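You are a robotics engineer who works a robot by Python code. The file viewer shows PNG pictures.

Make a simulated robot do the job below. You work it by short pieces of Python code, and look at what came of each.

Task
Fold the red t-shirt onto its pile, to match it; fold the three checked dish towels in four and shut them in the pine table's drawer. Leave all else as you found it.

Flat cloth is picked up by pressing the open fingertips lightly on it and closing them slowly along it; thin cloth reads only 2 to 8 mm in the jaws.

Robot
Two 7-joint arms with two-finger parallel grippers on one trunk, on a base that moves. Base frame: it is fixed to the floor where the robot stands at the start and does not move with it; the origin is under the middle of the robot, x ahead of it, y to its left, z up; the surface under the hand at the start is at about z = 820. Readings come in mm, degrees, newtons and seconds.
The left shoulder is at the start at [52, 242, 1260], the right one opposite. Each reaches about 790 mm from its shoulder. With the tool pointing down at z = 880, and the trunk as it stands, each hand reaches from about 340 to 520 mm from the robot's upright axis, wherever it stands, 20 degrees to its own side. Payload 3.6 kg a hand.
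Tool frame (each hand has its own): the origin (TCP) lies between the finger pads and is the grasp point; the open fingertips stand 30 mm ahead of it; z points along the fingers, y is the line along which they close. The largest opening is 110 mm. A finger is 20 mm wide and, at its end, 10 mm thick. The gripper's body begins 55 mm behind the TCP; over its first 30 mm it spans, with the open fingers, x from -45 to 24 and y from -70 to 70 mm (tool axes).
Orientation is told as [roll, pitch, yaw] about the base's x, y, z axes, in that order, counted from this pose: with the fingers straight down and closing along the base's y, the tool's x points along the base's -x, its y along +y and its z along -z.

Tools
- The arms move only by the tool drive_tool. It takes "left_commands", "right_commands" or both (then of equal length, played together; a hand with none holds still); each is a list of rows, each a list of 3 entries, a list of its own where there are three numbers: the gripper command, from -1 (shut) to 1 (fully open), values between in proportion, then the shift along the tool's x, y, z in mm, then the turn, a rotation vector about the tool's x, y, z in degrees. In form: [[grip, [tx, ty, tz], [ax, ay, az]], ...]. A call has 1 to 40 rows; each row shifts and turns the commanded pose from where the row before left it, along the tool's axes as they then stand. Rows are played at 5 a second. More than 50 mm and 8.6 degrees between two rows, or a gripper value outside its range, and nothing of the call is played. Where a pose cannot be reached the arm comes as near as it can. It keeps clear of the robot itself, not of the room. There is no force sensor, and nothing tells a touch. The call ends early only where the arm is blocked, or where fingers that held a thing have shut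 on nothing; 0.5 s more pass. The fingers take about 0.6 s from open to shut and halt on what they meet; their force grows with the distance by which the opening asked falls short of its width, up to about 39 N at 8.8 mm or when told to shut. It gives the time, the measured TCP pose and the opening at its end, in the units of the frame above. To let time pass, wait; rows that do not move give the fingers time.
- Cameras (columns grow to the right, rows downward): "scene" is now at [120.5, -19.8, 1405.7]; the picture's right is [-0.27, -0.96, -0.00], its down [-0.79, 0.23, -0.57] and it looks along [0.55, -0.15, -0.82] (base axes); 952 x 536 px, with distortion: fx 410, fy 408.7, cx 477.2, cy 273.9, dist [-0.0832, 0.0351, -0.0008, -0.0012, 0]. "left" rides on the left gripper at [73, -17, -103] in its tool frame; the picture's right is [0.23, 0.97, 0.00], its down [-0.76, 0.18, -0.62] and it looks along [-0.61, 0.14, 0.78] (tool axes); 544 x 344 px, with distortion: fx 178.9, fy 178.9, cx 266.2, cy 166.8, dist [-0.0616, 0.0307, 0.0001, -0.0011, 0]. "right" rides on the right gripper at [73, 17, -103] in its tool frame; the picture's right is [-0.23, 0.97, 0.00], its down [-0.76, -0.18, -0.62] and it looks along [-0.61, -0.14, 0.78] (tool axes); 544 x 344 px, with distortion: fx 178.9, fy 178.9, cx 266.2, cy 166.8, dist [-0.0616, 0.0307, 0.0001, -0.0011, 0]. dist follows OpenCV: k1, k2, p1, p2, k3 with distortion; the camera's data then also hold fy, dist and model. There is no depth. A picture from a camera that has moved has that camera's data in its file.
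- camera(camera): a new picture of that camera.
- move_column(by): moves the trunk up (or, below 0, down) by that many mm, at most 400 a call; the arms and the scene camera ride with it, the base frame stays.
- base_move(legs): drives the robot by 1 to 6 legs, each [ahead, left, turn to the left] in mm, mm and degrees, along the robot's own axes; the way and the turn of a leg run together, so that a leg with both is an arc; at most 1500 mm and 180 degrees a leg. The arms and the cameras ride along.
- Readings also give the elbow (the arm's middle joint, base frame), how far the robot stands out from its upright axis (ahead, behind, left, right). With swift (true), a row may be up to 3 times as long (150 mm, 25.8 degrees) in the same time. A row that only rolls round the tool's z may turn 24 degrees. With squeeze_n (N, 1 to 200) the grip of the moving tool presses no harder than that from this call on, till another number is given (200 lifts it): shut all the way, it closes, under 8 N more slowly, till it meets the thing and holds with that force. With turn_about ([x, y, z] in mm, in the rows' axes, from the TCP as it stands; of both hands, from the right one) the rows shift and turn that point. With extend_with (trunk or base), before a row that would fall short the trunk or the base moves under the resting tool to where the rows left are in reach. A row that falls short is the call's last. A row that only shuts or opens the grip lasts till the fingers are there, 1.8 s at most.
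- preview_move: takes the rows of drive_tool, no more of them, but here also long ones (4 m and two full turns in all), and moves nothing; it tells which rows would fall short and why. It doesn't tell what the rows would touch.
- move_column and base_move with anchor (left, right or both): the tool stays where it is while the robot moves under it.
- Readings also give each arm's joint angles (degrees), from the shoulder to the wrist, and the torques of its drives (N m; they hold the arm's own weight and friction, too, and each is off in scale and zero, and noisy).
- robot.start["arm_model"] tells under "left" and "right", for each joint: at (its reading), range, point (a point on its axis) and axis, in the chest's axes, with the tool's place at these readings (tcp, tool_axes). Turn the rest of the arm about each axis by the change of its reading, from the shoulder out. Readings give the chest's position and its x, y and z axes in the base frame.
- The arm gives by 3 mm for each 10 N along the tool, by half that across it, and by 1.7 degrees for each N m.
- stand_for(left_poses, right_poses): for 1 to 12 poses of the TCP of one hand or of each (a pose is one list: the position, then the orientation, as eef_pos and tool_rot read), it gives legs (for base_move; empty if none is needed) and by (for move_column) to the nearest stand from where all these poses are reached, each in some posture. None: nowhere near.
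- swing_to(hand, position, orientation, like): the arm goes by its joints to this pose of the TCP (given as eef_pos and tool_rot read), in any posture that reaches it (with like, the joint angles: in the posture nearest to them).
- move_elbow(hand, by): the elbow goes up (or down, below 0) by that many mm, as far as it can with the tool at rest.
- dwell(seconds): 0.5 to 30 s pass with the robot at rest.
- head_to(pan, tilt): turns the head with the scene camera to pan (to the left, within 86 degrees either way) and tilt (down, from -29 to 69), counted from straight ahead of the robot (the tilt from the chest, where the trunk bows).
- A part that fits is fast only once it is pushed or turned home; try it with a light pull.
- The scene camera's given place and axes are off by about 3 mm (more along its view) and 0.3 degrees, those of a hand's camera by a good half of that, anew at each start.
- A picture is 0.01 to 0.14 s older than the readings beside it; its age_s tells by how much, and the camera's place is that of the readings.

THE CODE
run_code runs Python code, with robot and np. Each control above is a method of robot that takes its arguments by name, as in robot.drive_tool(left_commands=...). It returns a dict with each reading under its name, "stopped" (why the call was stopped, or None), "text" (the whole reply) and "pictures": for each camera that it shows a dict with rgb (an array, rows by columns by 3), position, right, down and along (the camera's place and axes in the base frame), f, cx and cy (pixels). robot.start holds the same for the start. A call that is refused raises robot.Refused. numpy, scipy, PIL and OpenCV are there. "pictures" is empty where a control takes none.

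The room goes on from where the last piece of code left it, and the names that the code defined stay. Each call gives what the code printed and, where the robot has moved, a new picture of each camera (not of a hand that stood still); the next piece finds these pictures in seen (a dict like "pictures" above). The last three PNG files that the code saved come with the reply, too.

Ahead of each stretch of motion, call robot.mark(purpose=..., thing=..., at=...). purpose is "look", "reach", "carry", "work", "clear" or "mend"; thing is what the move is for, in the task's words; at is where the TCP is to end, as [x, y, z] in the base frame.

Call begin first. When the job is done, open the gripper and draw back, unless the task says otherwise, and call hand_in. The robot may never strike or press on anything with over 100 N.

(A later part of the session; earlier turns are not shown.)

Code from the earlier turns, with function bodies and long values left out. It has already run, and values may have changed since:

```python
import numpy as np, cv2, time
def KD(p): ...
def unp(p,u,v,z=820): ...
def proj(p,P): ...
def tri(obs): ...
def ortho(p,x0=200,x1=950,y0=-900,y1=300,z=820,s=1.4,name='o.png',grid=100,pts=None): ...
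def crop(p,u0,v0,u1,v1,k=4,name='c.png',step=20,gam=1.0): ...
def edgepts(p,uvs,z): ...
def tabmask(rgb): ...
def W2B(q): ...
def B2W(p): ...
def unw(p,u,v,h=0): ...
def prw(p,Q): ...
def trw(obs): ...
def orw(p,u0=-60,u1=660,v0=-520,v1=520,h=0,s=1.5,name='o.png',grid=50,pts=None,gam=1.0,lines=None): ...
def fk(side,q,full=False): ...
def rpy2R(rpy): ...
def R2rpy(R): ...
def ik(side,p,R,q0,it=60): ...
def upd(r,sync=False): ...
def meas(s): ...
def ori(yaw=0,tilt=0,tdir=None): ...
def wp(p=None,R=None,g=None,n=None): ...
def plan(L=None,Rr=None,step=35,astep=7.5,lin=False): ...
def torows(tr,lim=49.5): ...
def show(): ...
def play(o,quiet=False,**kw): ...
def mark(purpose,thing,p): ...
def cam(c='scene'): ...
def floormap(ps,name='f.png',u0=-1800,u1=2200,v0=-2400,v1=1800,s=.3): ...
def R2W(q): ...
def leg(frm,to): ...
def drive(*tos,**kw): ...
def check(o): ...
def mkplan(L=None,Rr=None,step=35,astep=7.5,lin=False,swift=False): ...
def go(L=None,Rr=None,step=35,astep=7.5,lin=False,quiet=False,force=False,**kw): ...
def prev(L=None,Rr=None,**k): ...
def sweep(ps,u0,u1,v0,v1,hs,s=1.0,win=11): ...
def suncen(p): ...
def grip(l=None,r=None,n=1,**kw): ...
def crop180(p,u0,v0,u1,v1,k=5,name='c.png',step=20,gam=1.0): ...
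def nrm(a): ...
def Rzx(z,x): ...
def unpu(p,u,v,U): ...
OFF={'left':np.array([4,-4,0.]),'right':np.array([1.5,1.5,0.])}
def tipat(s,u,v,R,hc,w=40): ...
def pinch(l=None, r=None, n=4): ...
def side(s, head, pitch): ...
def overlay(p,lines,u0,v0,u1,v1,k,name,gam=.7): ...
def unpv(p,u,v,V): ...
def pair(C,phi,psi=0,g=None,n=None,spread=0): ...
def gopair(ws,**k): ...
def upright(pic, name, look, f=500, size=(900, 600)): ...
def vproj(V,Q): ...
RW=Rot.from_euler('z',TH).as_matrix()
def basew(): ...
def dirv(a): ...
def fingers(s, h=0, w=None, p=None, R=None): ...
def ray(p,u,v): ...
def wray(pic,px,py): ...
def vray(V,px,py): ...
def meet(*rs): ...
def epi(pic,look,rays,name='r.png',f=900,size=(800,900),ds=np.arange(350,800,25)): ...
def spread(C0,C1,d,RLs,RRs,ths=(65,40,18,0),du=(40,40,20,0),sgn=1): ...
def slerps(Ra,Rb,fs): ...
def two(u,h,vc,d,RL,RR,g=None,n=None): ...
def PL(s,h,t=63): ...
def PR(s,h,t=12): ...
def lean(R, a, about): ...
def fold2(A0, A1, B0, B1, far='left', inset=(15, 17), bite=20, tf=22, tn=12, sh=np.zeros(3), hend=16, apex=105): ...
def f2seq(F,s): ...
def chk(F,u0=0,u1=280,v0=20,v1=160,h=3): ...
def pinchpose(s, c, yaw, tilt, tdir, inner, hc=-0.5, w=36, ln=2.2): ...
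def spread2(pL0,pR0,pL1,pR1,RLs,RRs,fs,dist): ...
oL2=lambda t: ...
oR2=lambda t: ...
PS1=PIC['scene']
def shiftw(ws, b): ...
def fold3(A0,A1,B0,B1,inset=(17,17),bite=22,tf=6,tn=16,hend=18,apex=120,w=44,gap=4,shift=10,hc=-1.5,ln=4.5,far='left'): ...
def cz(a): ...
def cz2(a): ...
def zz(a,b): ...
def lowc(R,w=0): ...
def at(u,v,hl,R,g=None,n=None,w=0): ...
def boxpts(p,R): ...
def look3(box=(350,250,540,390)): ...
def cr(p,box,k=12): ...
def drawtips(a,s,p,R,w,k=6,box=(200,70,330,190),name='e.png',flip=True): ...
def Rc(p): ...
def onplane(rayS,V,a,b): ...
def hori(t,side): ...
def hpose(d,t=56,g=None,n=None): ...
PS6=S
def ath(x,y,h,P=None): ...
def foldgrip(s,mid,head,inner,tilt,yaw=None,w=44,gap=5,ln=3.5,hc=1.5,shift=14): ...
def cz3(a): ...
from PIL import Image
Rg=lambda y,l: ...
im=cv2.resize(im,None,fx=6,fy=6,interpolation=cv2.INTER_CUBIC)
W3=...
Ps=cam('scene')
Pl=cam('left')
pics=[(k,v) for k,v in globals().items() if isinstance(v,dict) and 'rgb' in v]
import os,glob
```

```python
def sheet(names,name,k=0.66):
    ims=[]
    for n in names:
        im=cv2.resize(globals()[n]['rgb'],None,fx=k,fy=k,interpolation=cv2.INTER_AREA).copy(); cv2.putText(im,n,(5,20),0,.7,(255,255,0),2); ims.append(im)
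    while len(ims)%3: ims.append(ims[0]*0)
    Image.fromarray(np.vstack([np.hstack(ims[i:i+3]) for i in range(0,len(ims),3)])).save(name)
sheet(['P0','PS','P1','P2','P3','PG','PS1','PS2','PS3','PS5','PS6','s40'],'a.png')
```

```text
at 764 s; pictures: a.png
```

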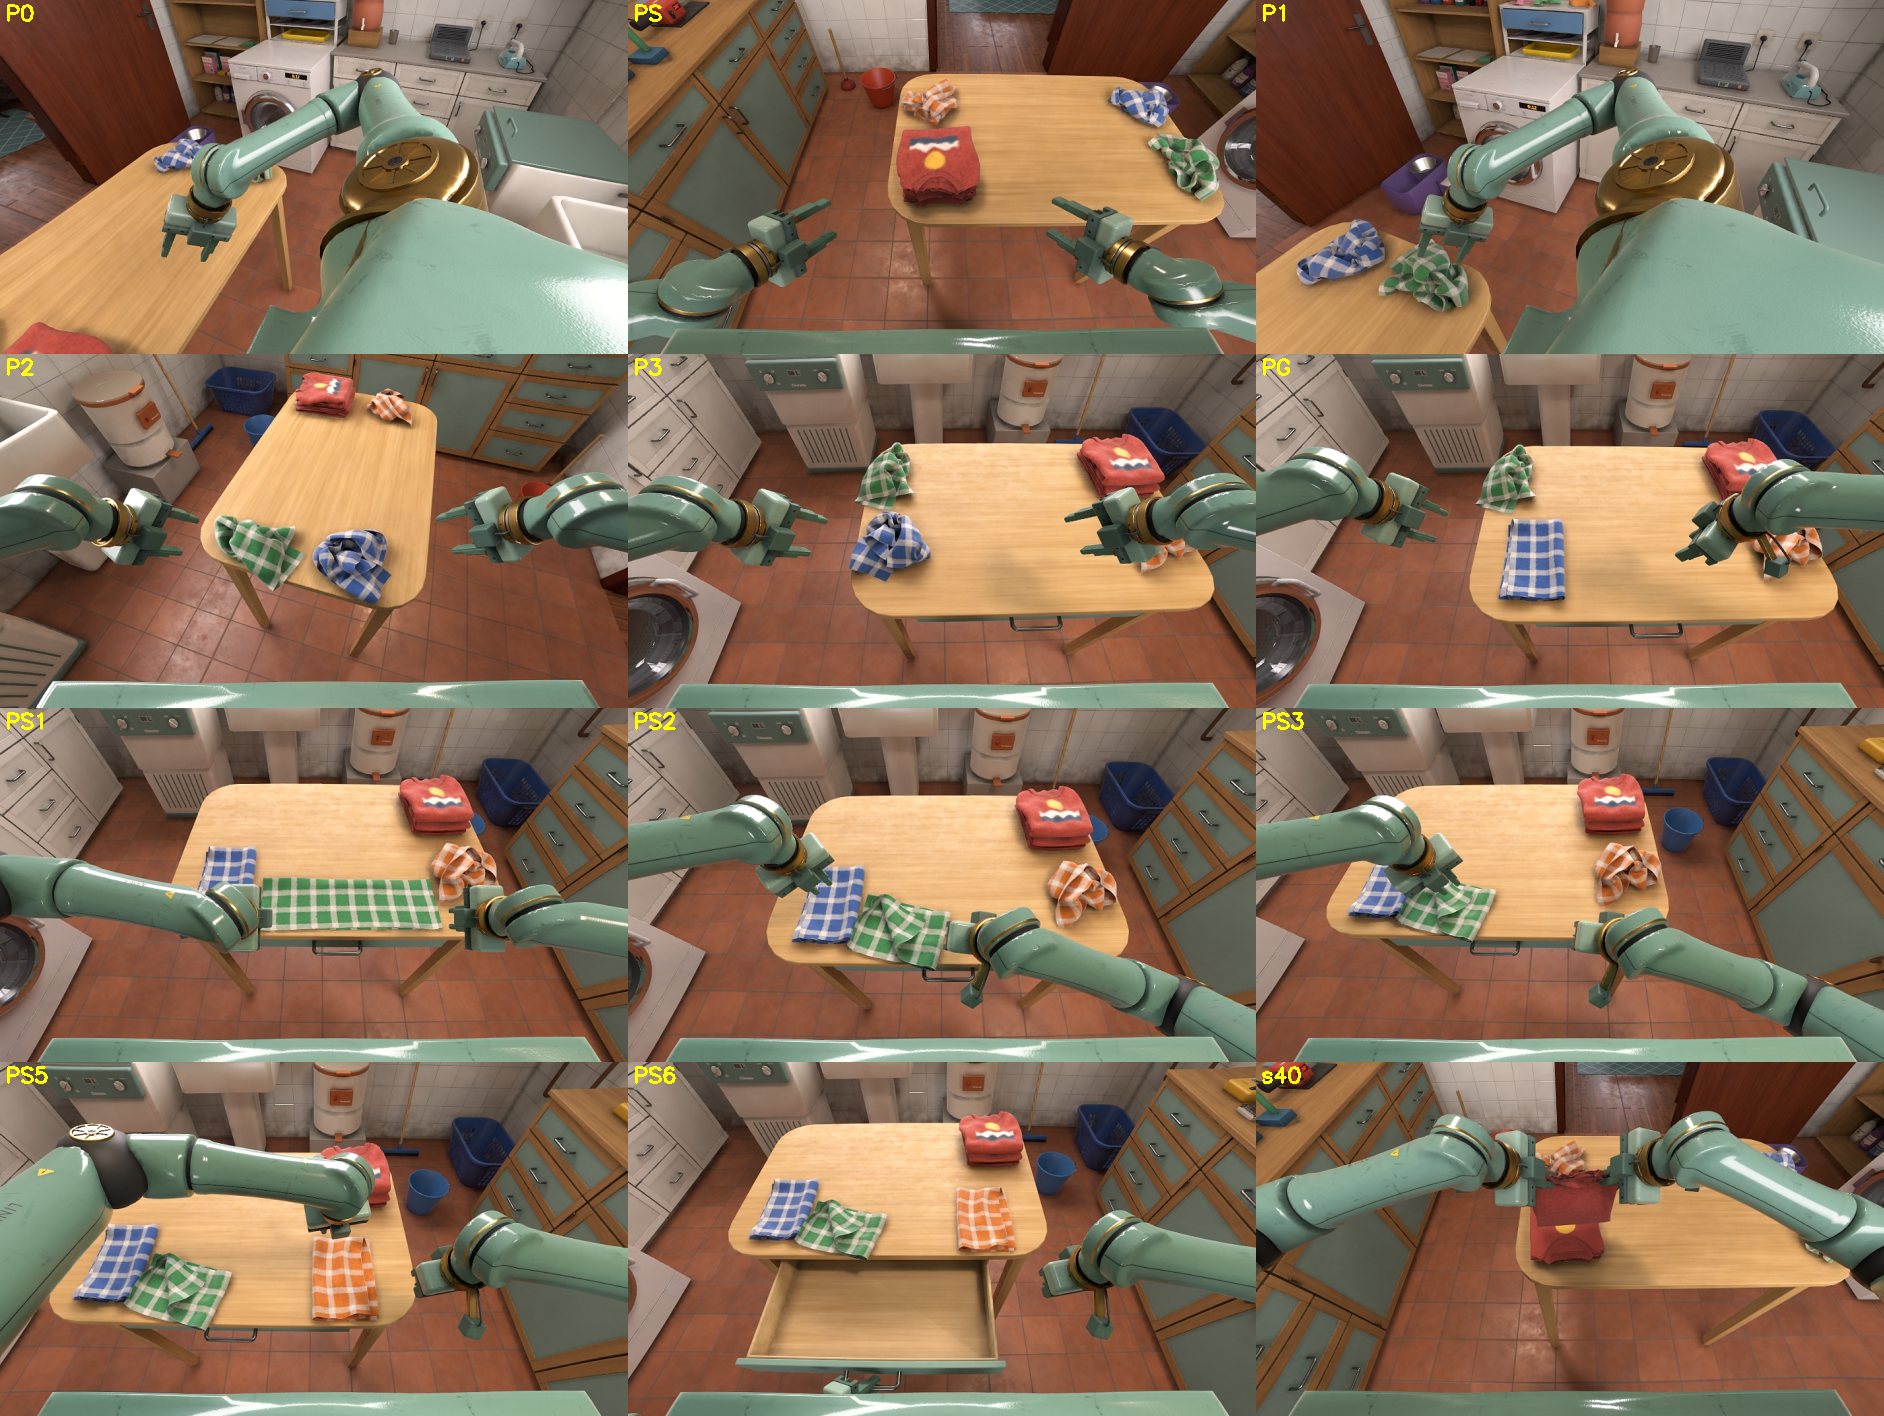

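```python
_=orw(PS1,-20,220,-300,260,h=3,s=3,name='a.png')
_=orw(PS6,-30,220,-60,260,h=8,s=4,name='b.png')
```

```text
at 764 s; pictures: a.png, b.png
```

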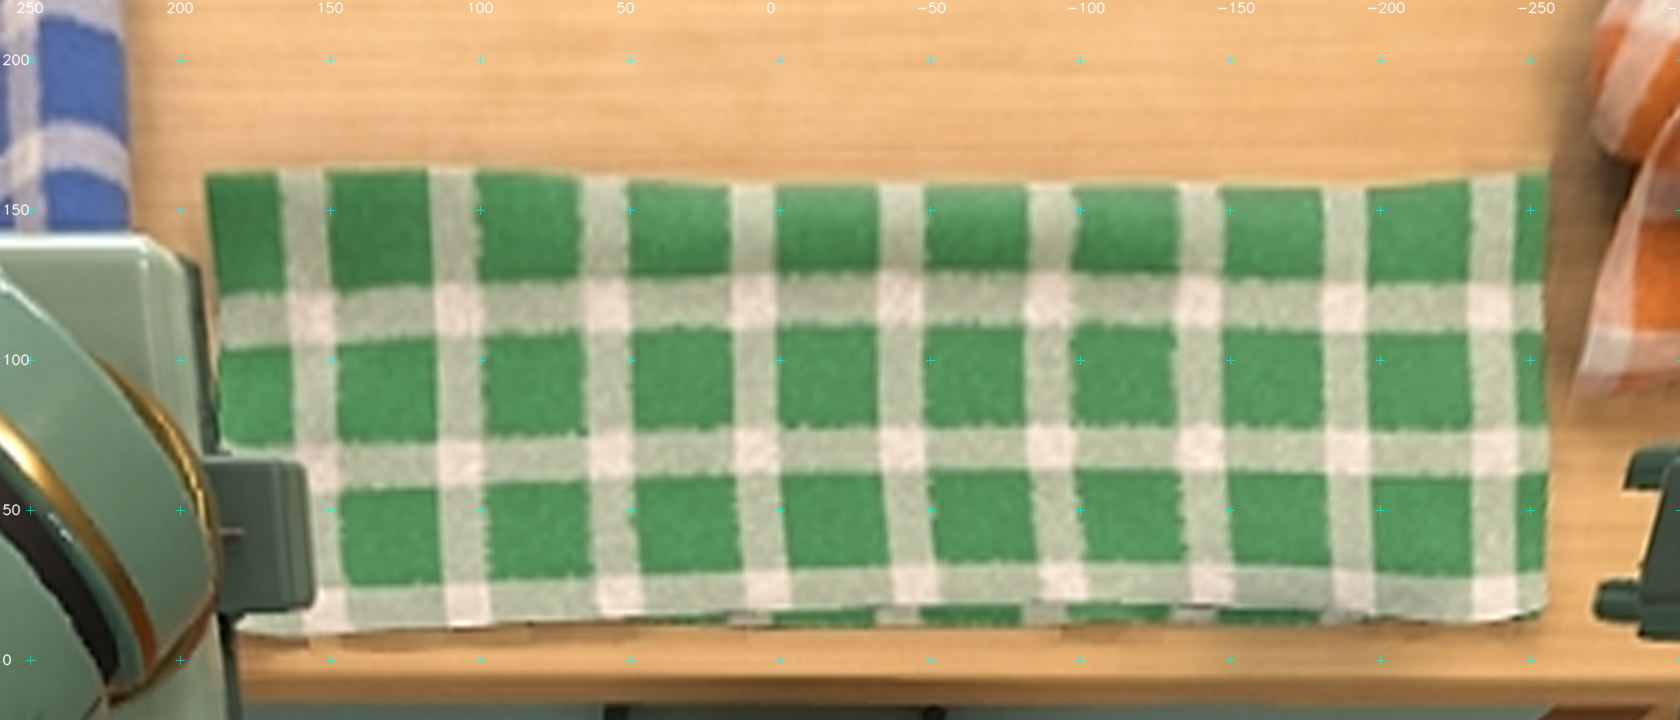

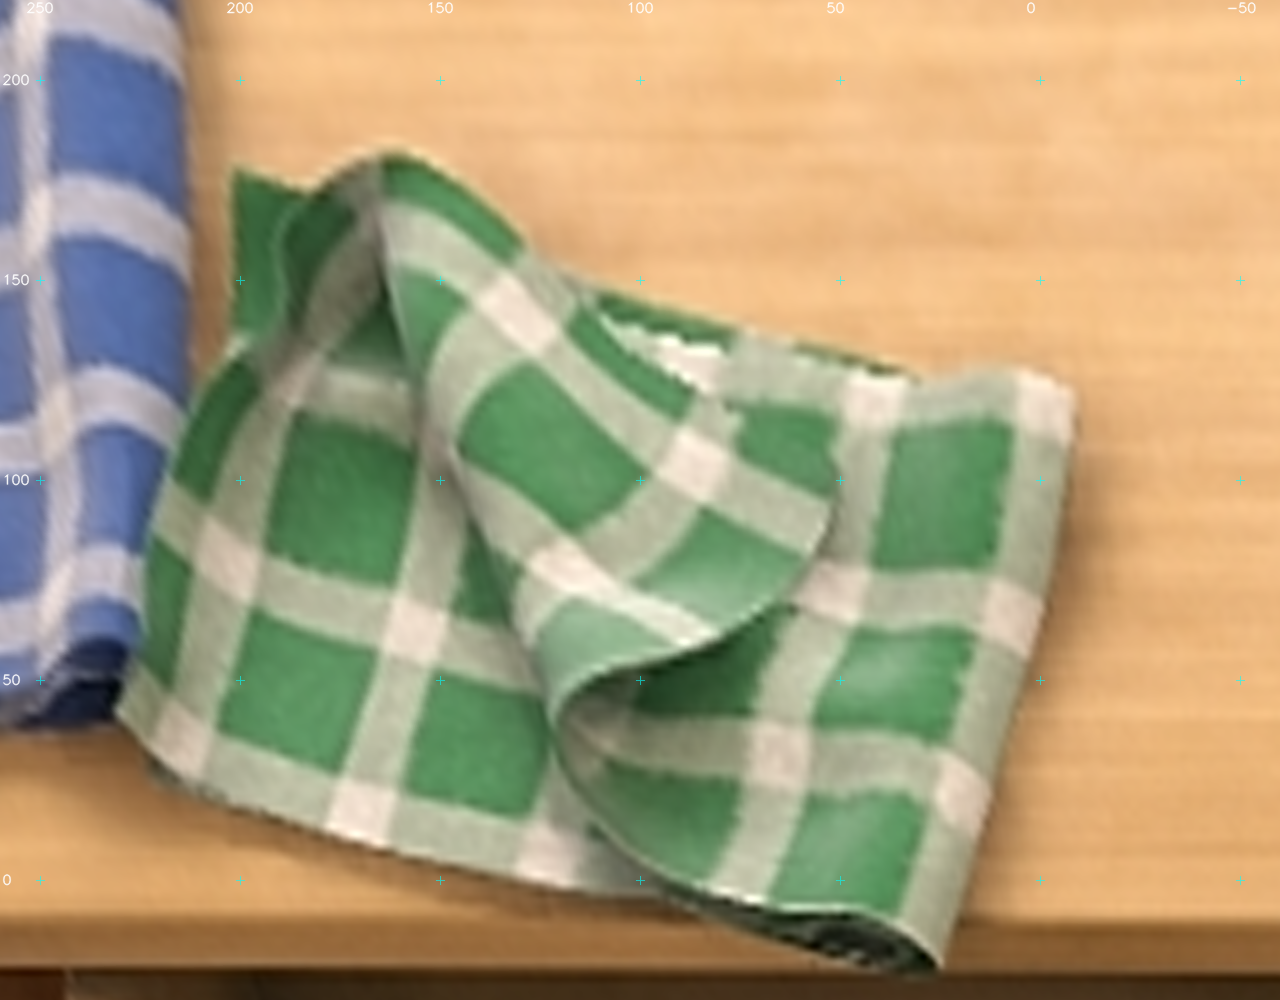

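```python
print(Pl.keys())
def fakepic(pic,s,p,R):
    p0,R0_=meas(s); dR=R@R0_.T; q=dict(pic)
    c=B2W(np.array(pic['position'],float)); q['position']=W2B(p+dR@(c-p0))
    for k in('right','down','along'): q[k]=RW@dR@RW.T@np.array(pic[k],float)
    return q
PSg=Ps
Lf=fakepic(Pl,'left',np.array([-119.,-106.2,-85.4]),Rg(0,20))
z=lambda X,Y:(469.5-X/6,189.5-Y/6); sc=lambda X,Y:(289.5+X/7,299.5+Y/7)
for n,a,b in [('Cx2',(555,300),(540,480)),('Cx3',(790,180),(730,400)),('Dx1',(410,205),(295,395)),('flapcorner',(345,435),(315,575)),('Ax1',(395,465),(380,595)),('Ax2',(545,492),(570,630)),('Ax3',(745,522),(765,658)),('Ax4',(1005,515),(960,665)),
   ('L4c',(150,640),(280,755)),('L2c',(85,552),(100,685)),('L3c',(205,430),(103,565)),('L3x',(255,432),(170,575)),('L2x',(180,540),(222,680)),('foldnear',(1138,890),(1092,838))]:
    print(n,meet(wray(Lf,*z(*a)),wray(Ps,*sc(*b))))
```

```text
dict_keys(['position', 'right', 'down', 'along', 'f', 'cx', 'cy', 'fy', 'dist', 'model', 'age_s', 'rgb'])
Cx2 (array([-110.5,   24.9,  -78.1]), array([1.7, 1.7]))
Cx3 (array([-91.5, -21.2, -70.5]), array([0.7, 0.7]))
Dx1 (array([-90.6,  83.8, -66.5]), array([1.4, 1.4]))
flapcorner (array([-127.9,   81.5,  -95.2]), array([0.5, 0.5]))
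Ax1 (array([-131.5,   66.1,  -99.8]), array([0.7, 0.7]))
Ax2 (array([-139.3,   17.5,  -99.2]), array([0.1, 0.1]))
Ax3 (array([-145.5,  -31.2,  -98.9]), array([0.6, 0.6]))
Ax4 (array([-148.4,  -79.7,  -93.7]), array([1.2, 1.2]))
L4c (array([-169.2,   84.3, -101.9]), array([0.7, 0.7]))
L2c (array([-153.2,  131.3, -100.3]), array([0.7, 0.7]))
L3c (array([-124.7,  135.5,  -96.5]), array([0.3, 0.3]))
L3x (array([-125.9,  118.3,  -97.3]), array([1.1, 1.1]))
L2x (array([-152.2,  100.5,  -98. ]), array([0.8, 0.8]))
foldnear (array([-190.2, -112.4,  -92.6]), array([0.5, 0.5]))
at 764 s; pictures: none, as the robot has not moved
```

```python
print(OFF)
p0,Rf=pinchpose('left',(-113,58),-80,0,-80,10,hc=-97,w=34,ln=4)
print(p0,Rf.round(2))
Rend=lean(ori(-88,0),-25,(0,1,0)); print(Rend[:,2])
seq=[wp((-105,120,40),ori(-50,8),g=34),wp(p0+[0,0,45],Rf),wp(p0),wp(p0+[5,0,45],g=0),wp((-60,75,-50),lean(ori(-85,0),-14,(0,1,0))),wp((-16,78,-80),Rend)]
if prev(seq):
    mark('mend','green dish towel',p0)
    r=go(seq[:2],step=40,astep=8.3)
    Ps=cam('scene'); Pl=cam('left')
    drawtips(Pl,'left',p0-OFF['left']*0,Rf,34,k=6,box=(170,20,370,190),name='e.png')
```

```text
{'left': array([ 4., -4.,  0.]), 'right': array([1.5, 1.5, 0. ])}
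[-109.    54.   -95.1] [[-0.2  1.   0.1]
 [ 1.   0.2  0. ]
 [-0.   0.1 -1. ]]
[ 0.4  0.  -0.9]
20 rows: every row is in reach
left tip [-110.2   54.4  -49.2] err [-1.2  0.4  0.9] ang 0.3 w 35.7 q [ 48  46 -82 106  72 -86   9] elb [-268.  284.  269.]
right tip [-152.6 -372.6  109.6] err [-1.2  0.5  0.5] ang 0.1 w 29.8 q [  55   57  -75  139   86 -111  104] elb [-281. -650.  322.]
at 767 s; pictures: scene, left, e.png
```

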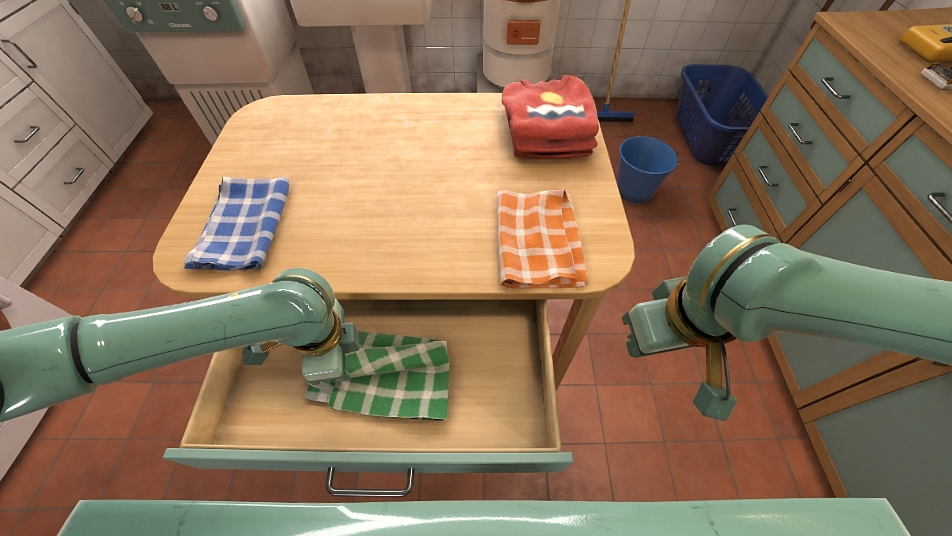

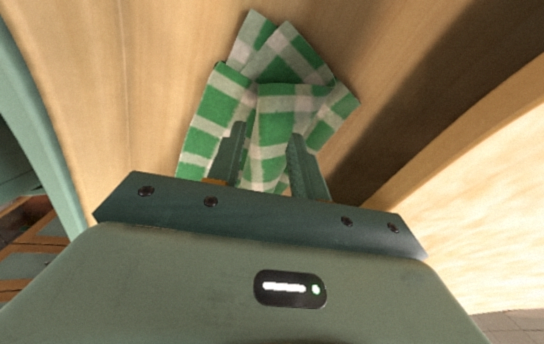

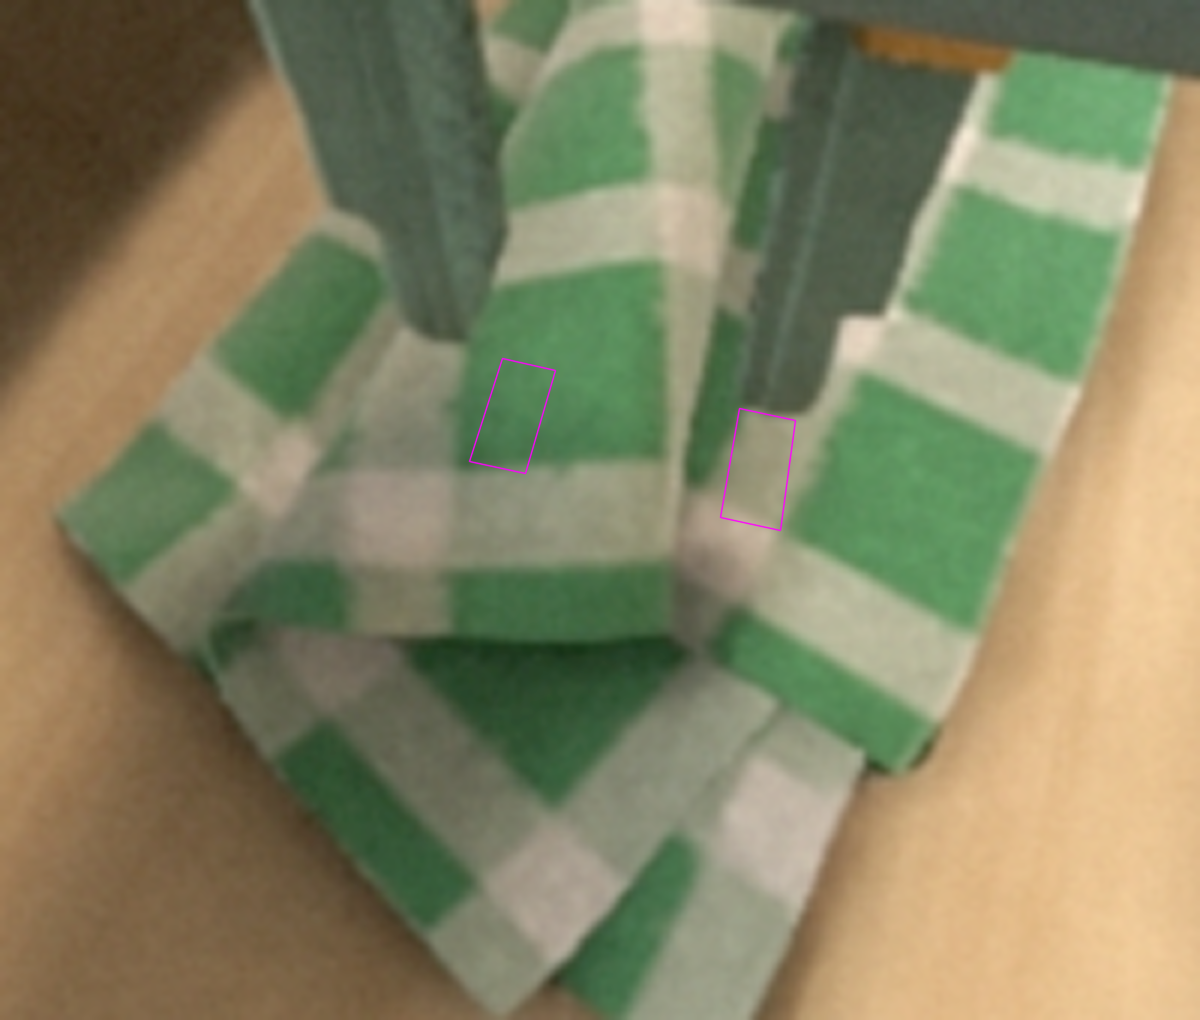

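```python
r=go([wp(p0+[0,0,8],n=2),wp(p0+[0,0,-1],n=2)])
Pl=cam('left'); drawtips(Pl,'left',*meas('left'),34,k=6,box=(170,20,370,190),name='e.png')
```

```text
left tip [-110.6   54.   -95.2] err [-1.6 -0.   0.9] ang 0.1 w 33.7 q [ 44  42 -83  97  66 -79   5] elb [-272.  268.  249.]
right tip [-152.6 -372.8  109.5] err [-1.1  0.3  0.4] ang 0.1 w 29.8 q [  55   57  -75  139   86 -111  104] elb [-281. -650.  322.]
at 769 s; pictures: scene, left, e.png
```

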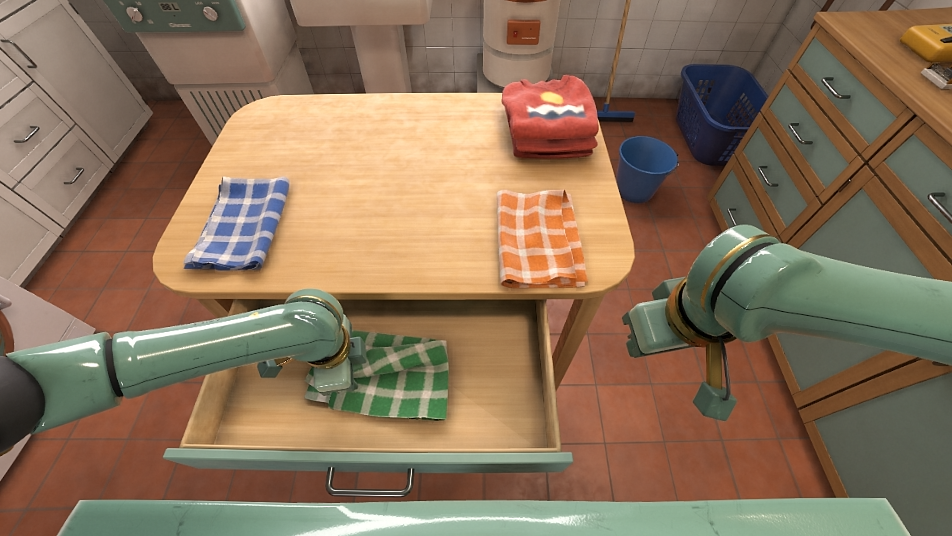

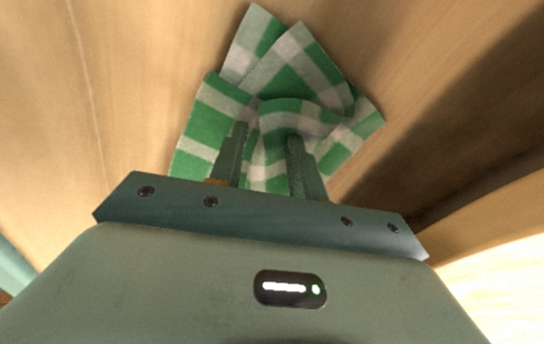

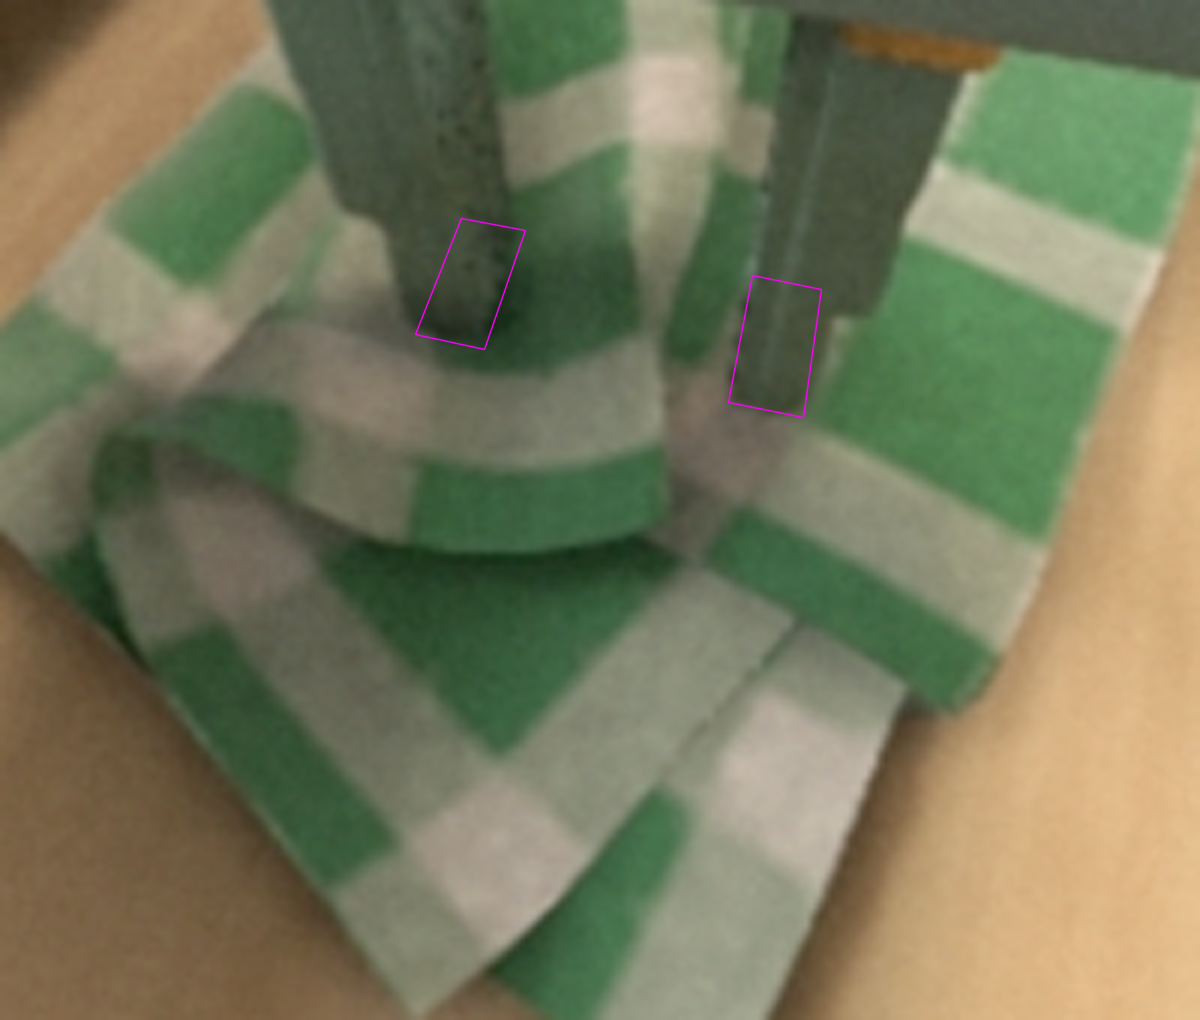

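```python
r=go([wp(p0+[0,0,-4.5],n=2)])
Pl=cam('left'); drawtips(Pl,'left',*meas('left'),34,k=6,box=(170,20,370,190),name='e.png')
```

```text
left tip [-110.1   54.1  -97.4] err [-1.1  0.1  2.2] ang 0.1 w 33.7 q [ 44  42 -83  97  66 -79   5] elb [-272.  267.  248.]
right tip [-152.8 -372.8  109.6] err [-1.3  0.3  0.5] ang 0.1 w 29.8 q [  55   57  -75  139   86 -111  104] elb [-281. -650.  322.]
at 769 s; pictures: scene, e.png
```

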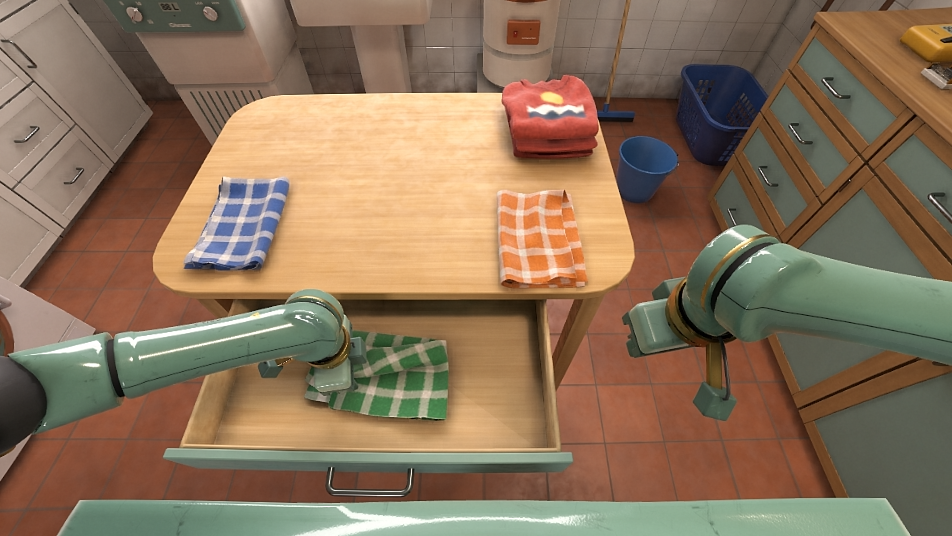

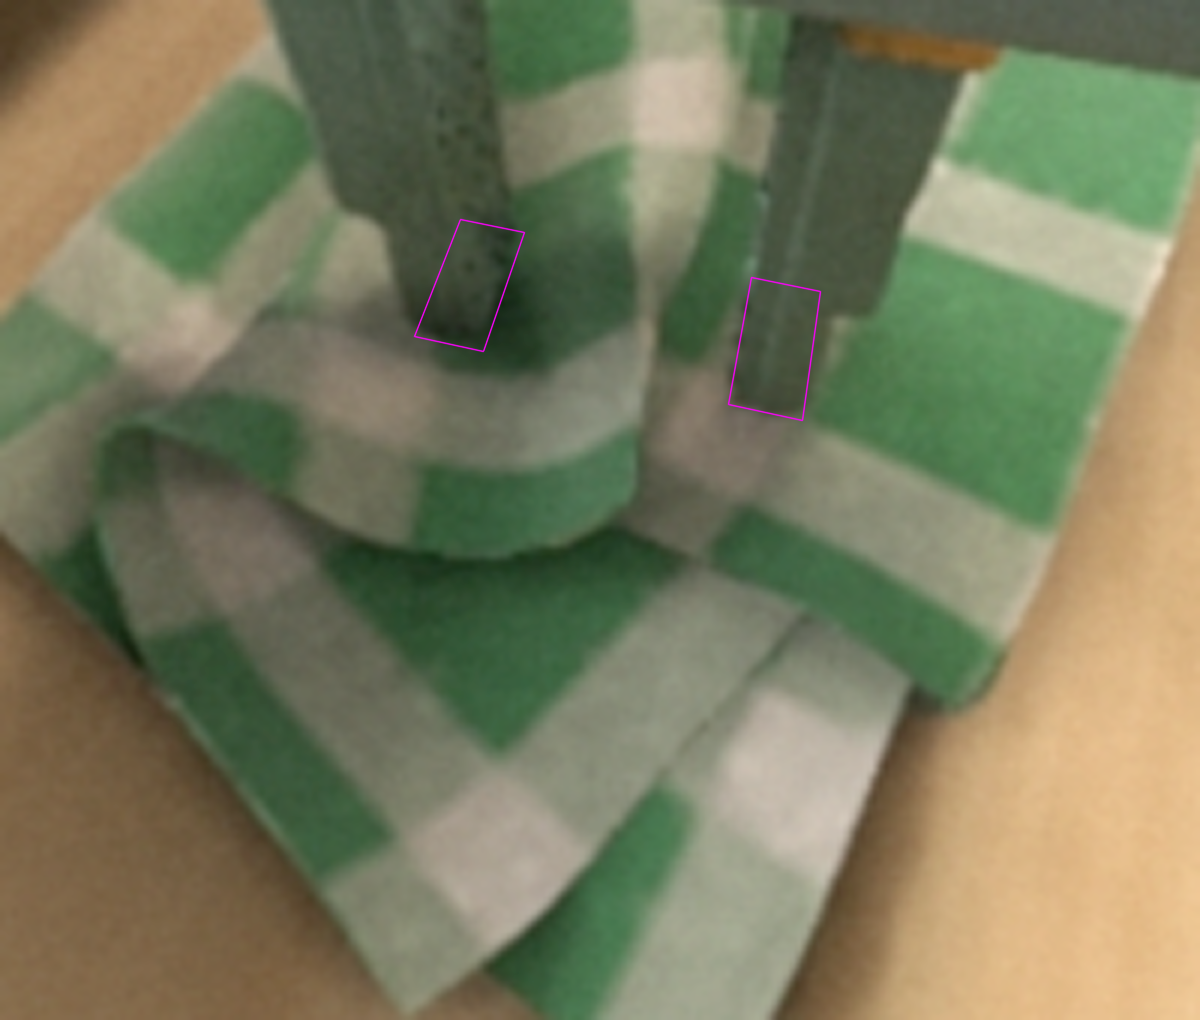

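```python
y=Rf[:,1]*np.sign(Rf[0,1]); pc=p0+[0,0,-4.3]+15.5*y
r=go([wp(pc,g=0,n=5),wp(pc,n=2),wp(pc+[12,3,32],n=3)],lin=True)
Ps=cam('scene');Pl=cam('left'); drawtips(Pl,'left',*meas('left'),2,k=5,box=(160,0,400,190),name='e.png')
crop(Ps,290,300,470,440,k=7,name='c.png',gam=0.85)
```

```text
left tip [-83.1  59.8 -65. ] err [-1.3  0.2  1.3] ang 0.2 w 2.3 q [ 48  43 -81  98  72 -83   3] elb [-260.  272.  263.]
right tip [-152.7 -372.9  109.5] err [-1.2  0.2  0.4] ang 0.1 w 29.8 q [  55   57  -75  139   86 -111  104] elb [-281. -650.  322.]
at 772 s; pictures: scene, left, e.png, c.png
```

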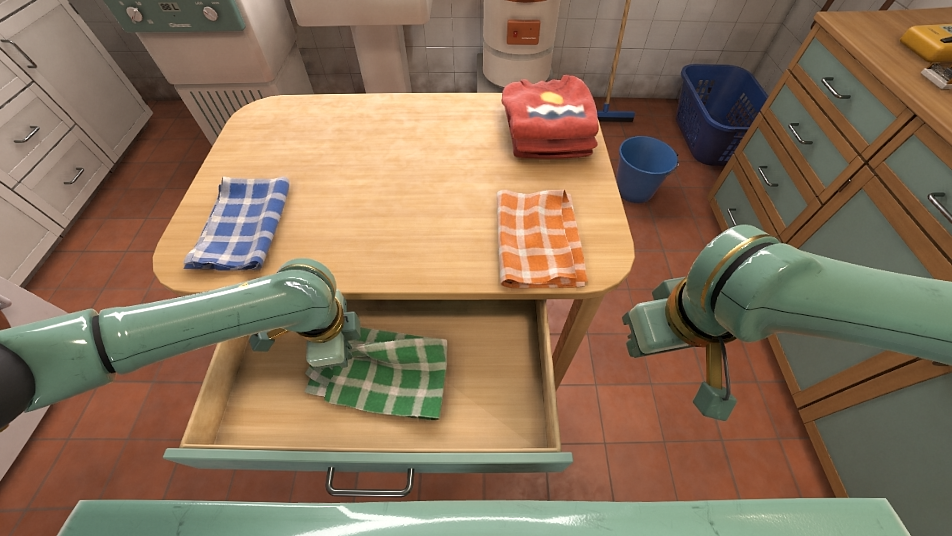

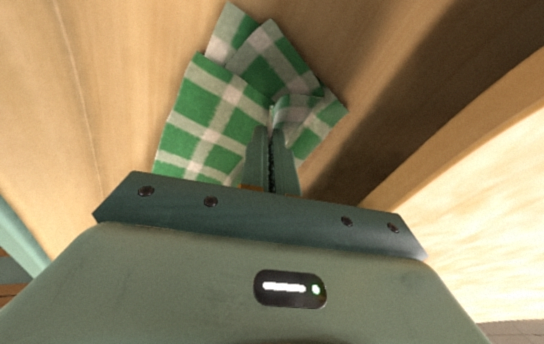

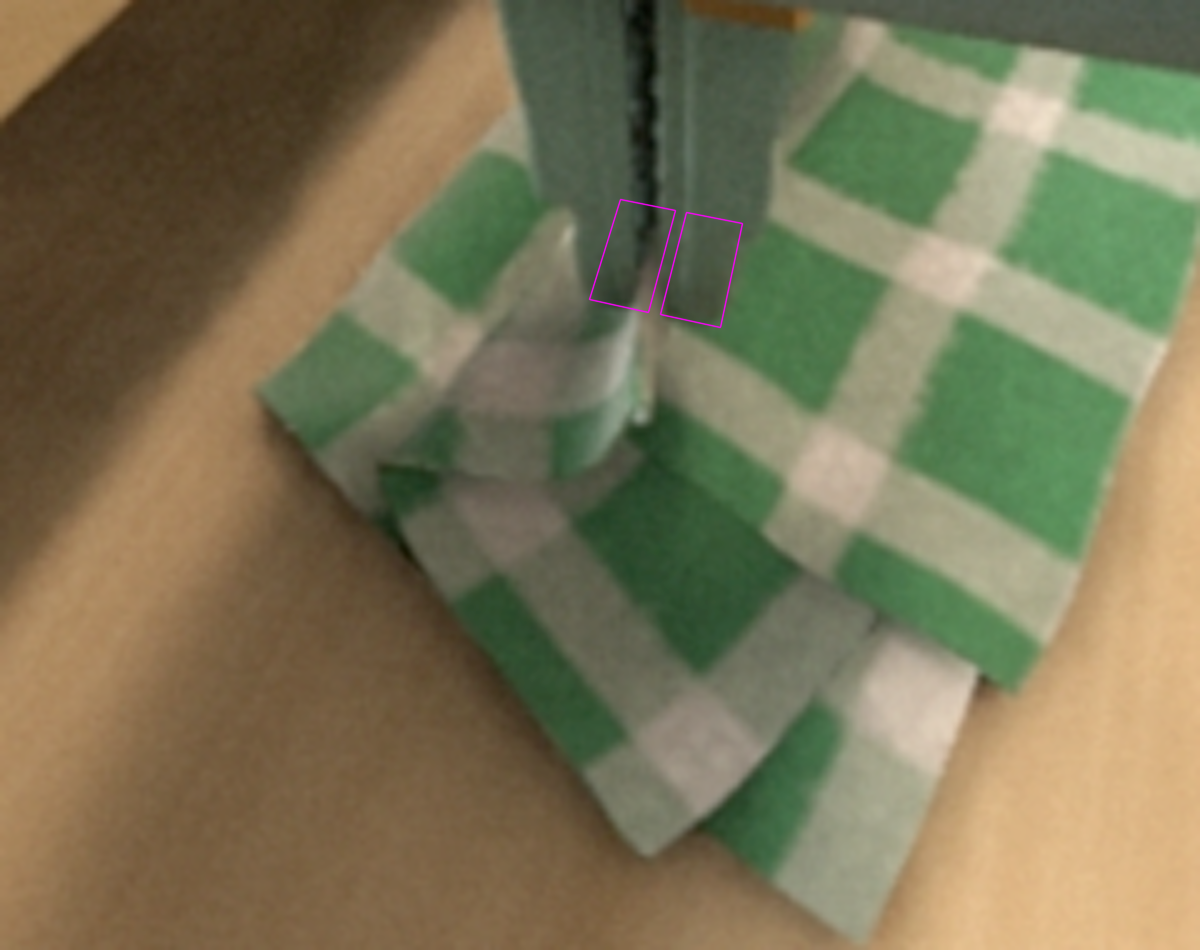

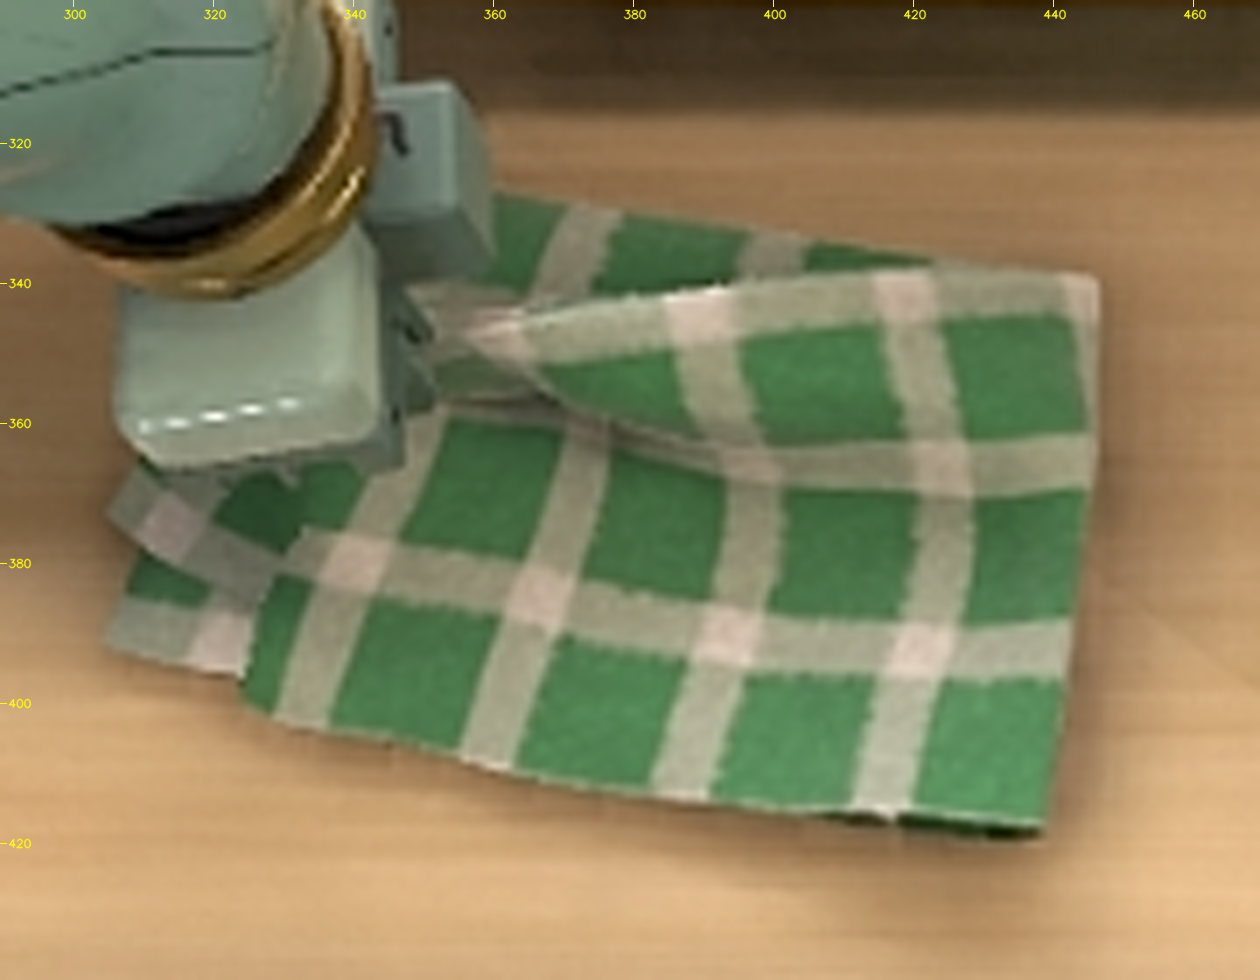

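```python
Ra=lean(ori(-86,0),-14,(0,1,0)); Rb=lean(ori(-88,0),-25,(0,1,0))
W4=[wp((-52,62,-62),Ra,n=3),wp((-32,63,-80),Rb,n=3)]
mark('mend','green dish towel',W4[-1]['p'])
r=go(W4)
Ps=cam('scene');Pl=cam('left'); drawtips(Pl,'left',*meas('left'),2,k=5,box=(160,0,400,190),name='e.png')
crop(Ps,290,290,470,440,k=7,name='c.png',gam=0.85)
```

```text
left tip [-33.1  63.1 -78.6] err [-1.1  0.1  1.4] ang 0.1 w 2.3 q [ 42  44 -81  97  40 -67   1] elb [-281.  274.  247.]
right tip [-152.6 -372.8  109.5] err [-1.1  0.3  0.4] ang 0.1 w 29.8 q [  55   57  -75  139   86 -111  104] elb [-281. -650.  322.]
at 773 s; pictures: scene, left, e.png, c.png
```

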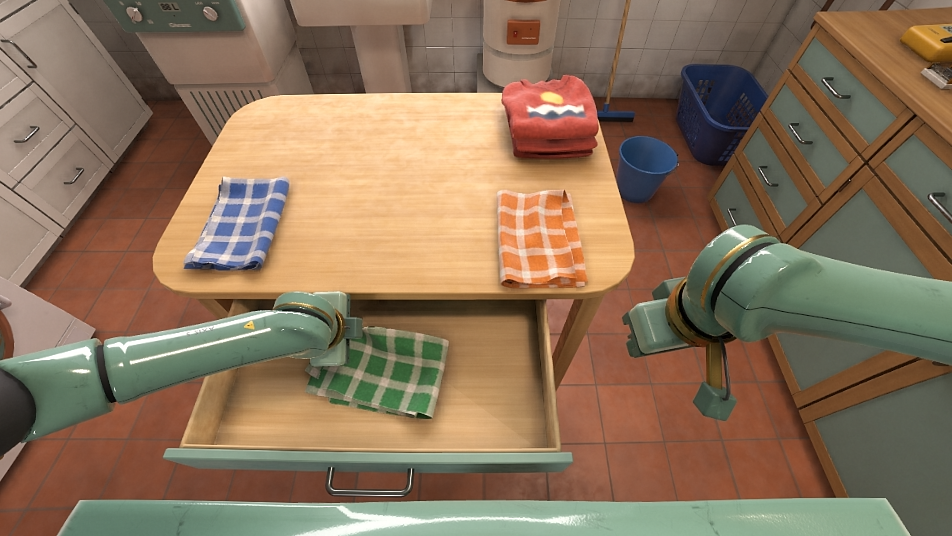

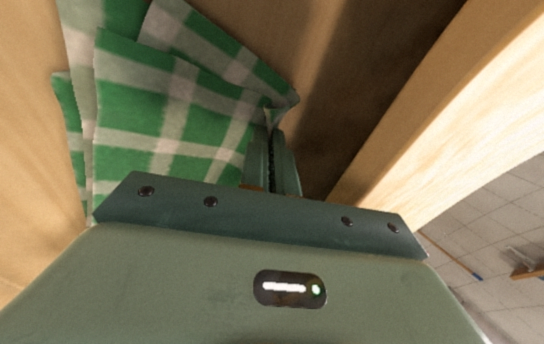

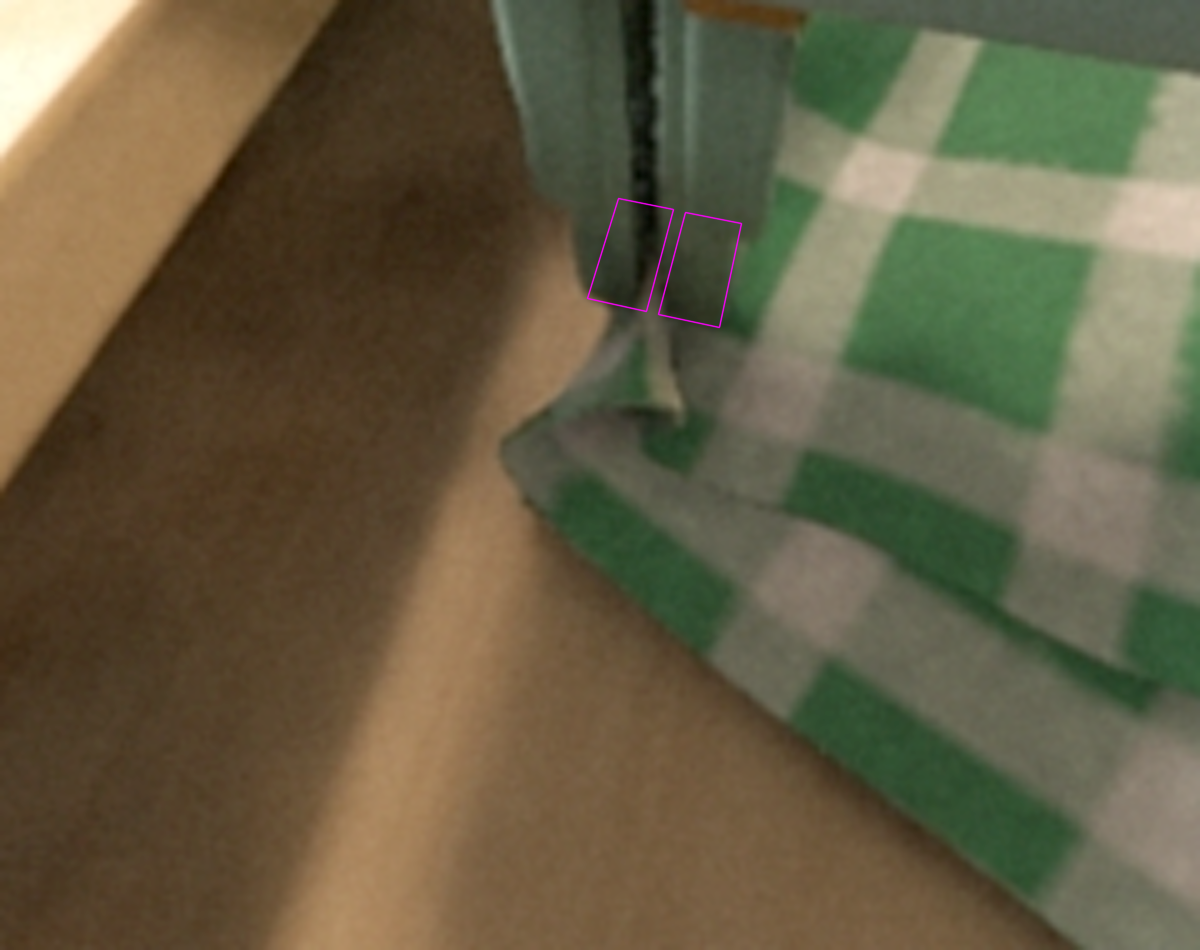

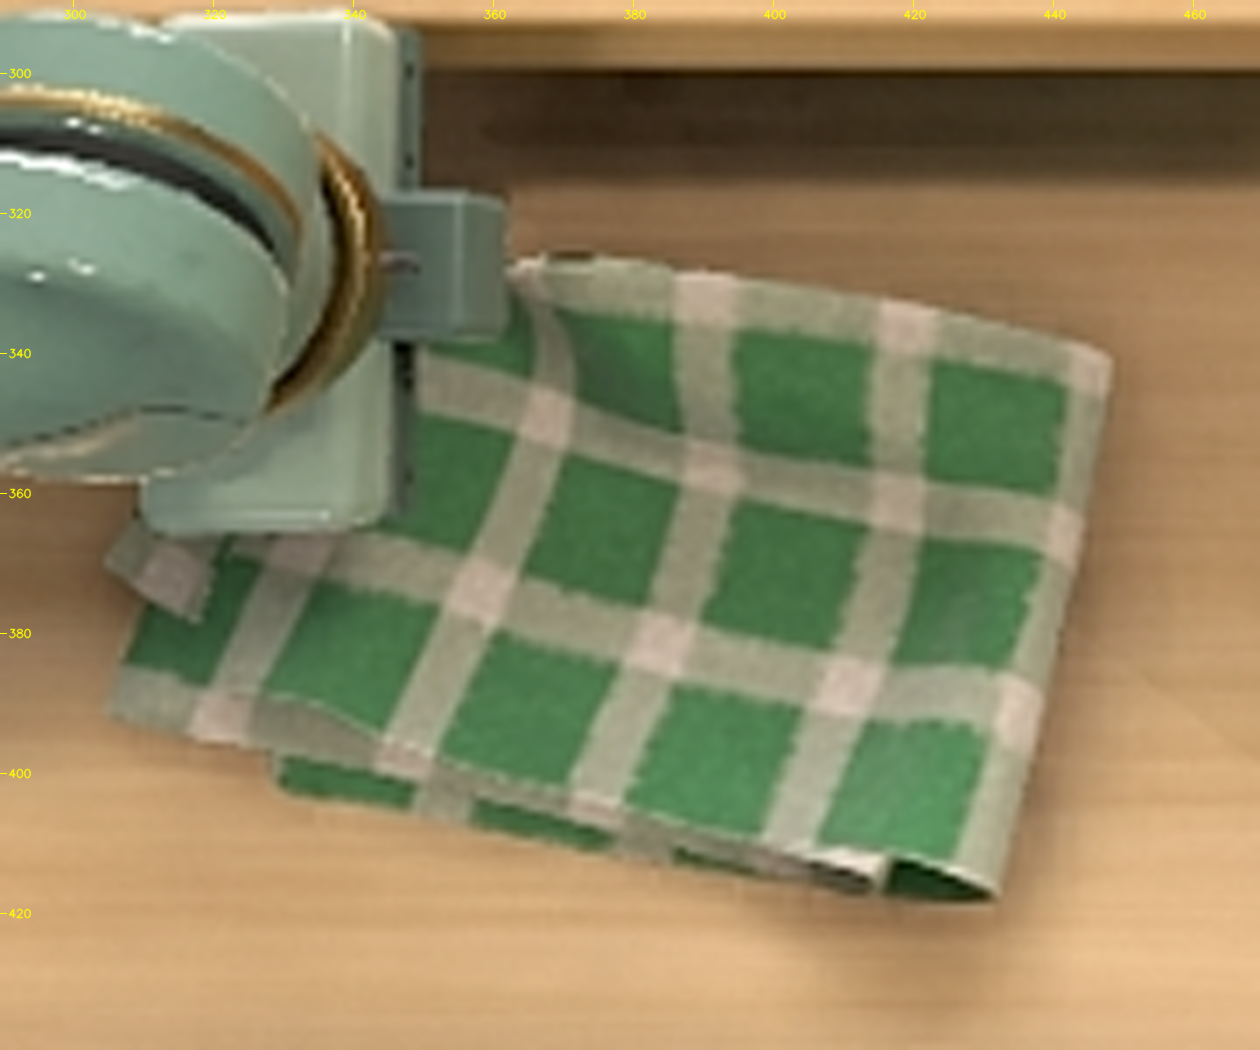

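```python
W5=[wp((-23,63,-82),g=24,n=3),wp((-24,66,-60),n=2),wp((-60,90,10),Ra,n=3),wp((-75,215,110),ori(-30,12),g=44)]
mark('clear','green dish towel',W5[-1]['p'])
r=go(W5,step=40,astep=8.3)
Ps=cam('scene');Pl=cam('left')
crop(Ps,290,300,470,440,k=7,name='c.png',gam=0.85)
_=orw(Ps,-220,20,-150,170,h=-100,s=4,name='p.png')
_=orw(Pl,-220,20,-150,170,h=-100,s=4,name='o.png')
```

```text
left tip [-76.6 215.6 111. ] err [-1.6  0.6  1. ] ang 0.3 w 44.3 q [ 56  79 -68 115  96 -77  29] elb [-360.  380.  395.]
right tip [-152.7 -372.8  109.5] err [-1.2  0.3  0.4] ang 0.1 w 29.8 q [  55   57  -75  139   86 -111  104] elb [-281. -650.  322.]
at 777 s; pictures: scene, left, c.png, p.png, o.png
```

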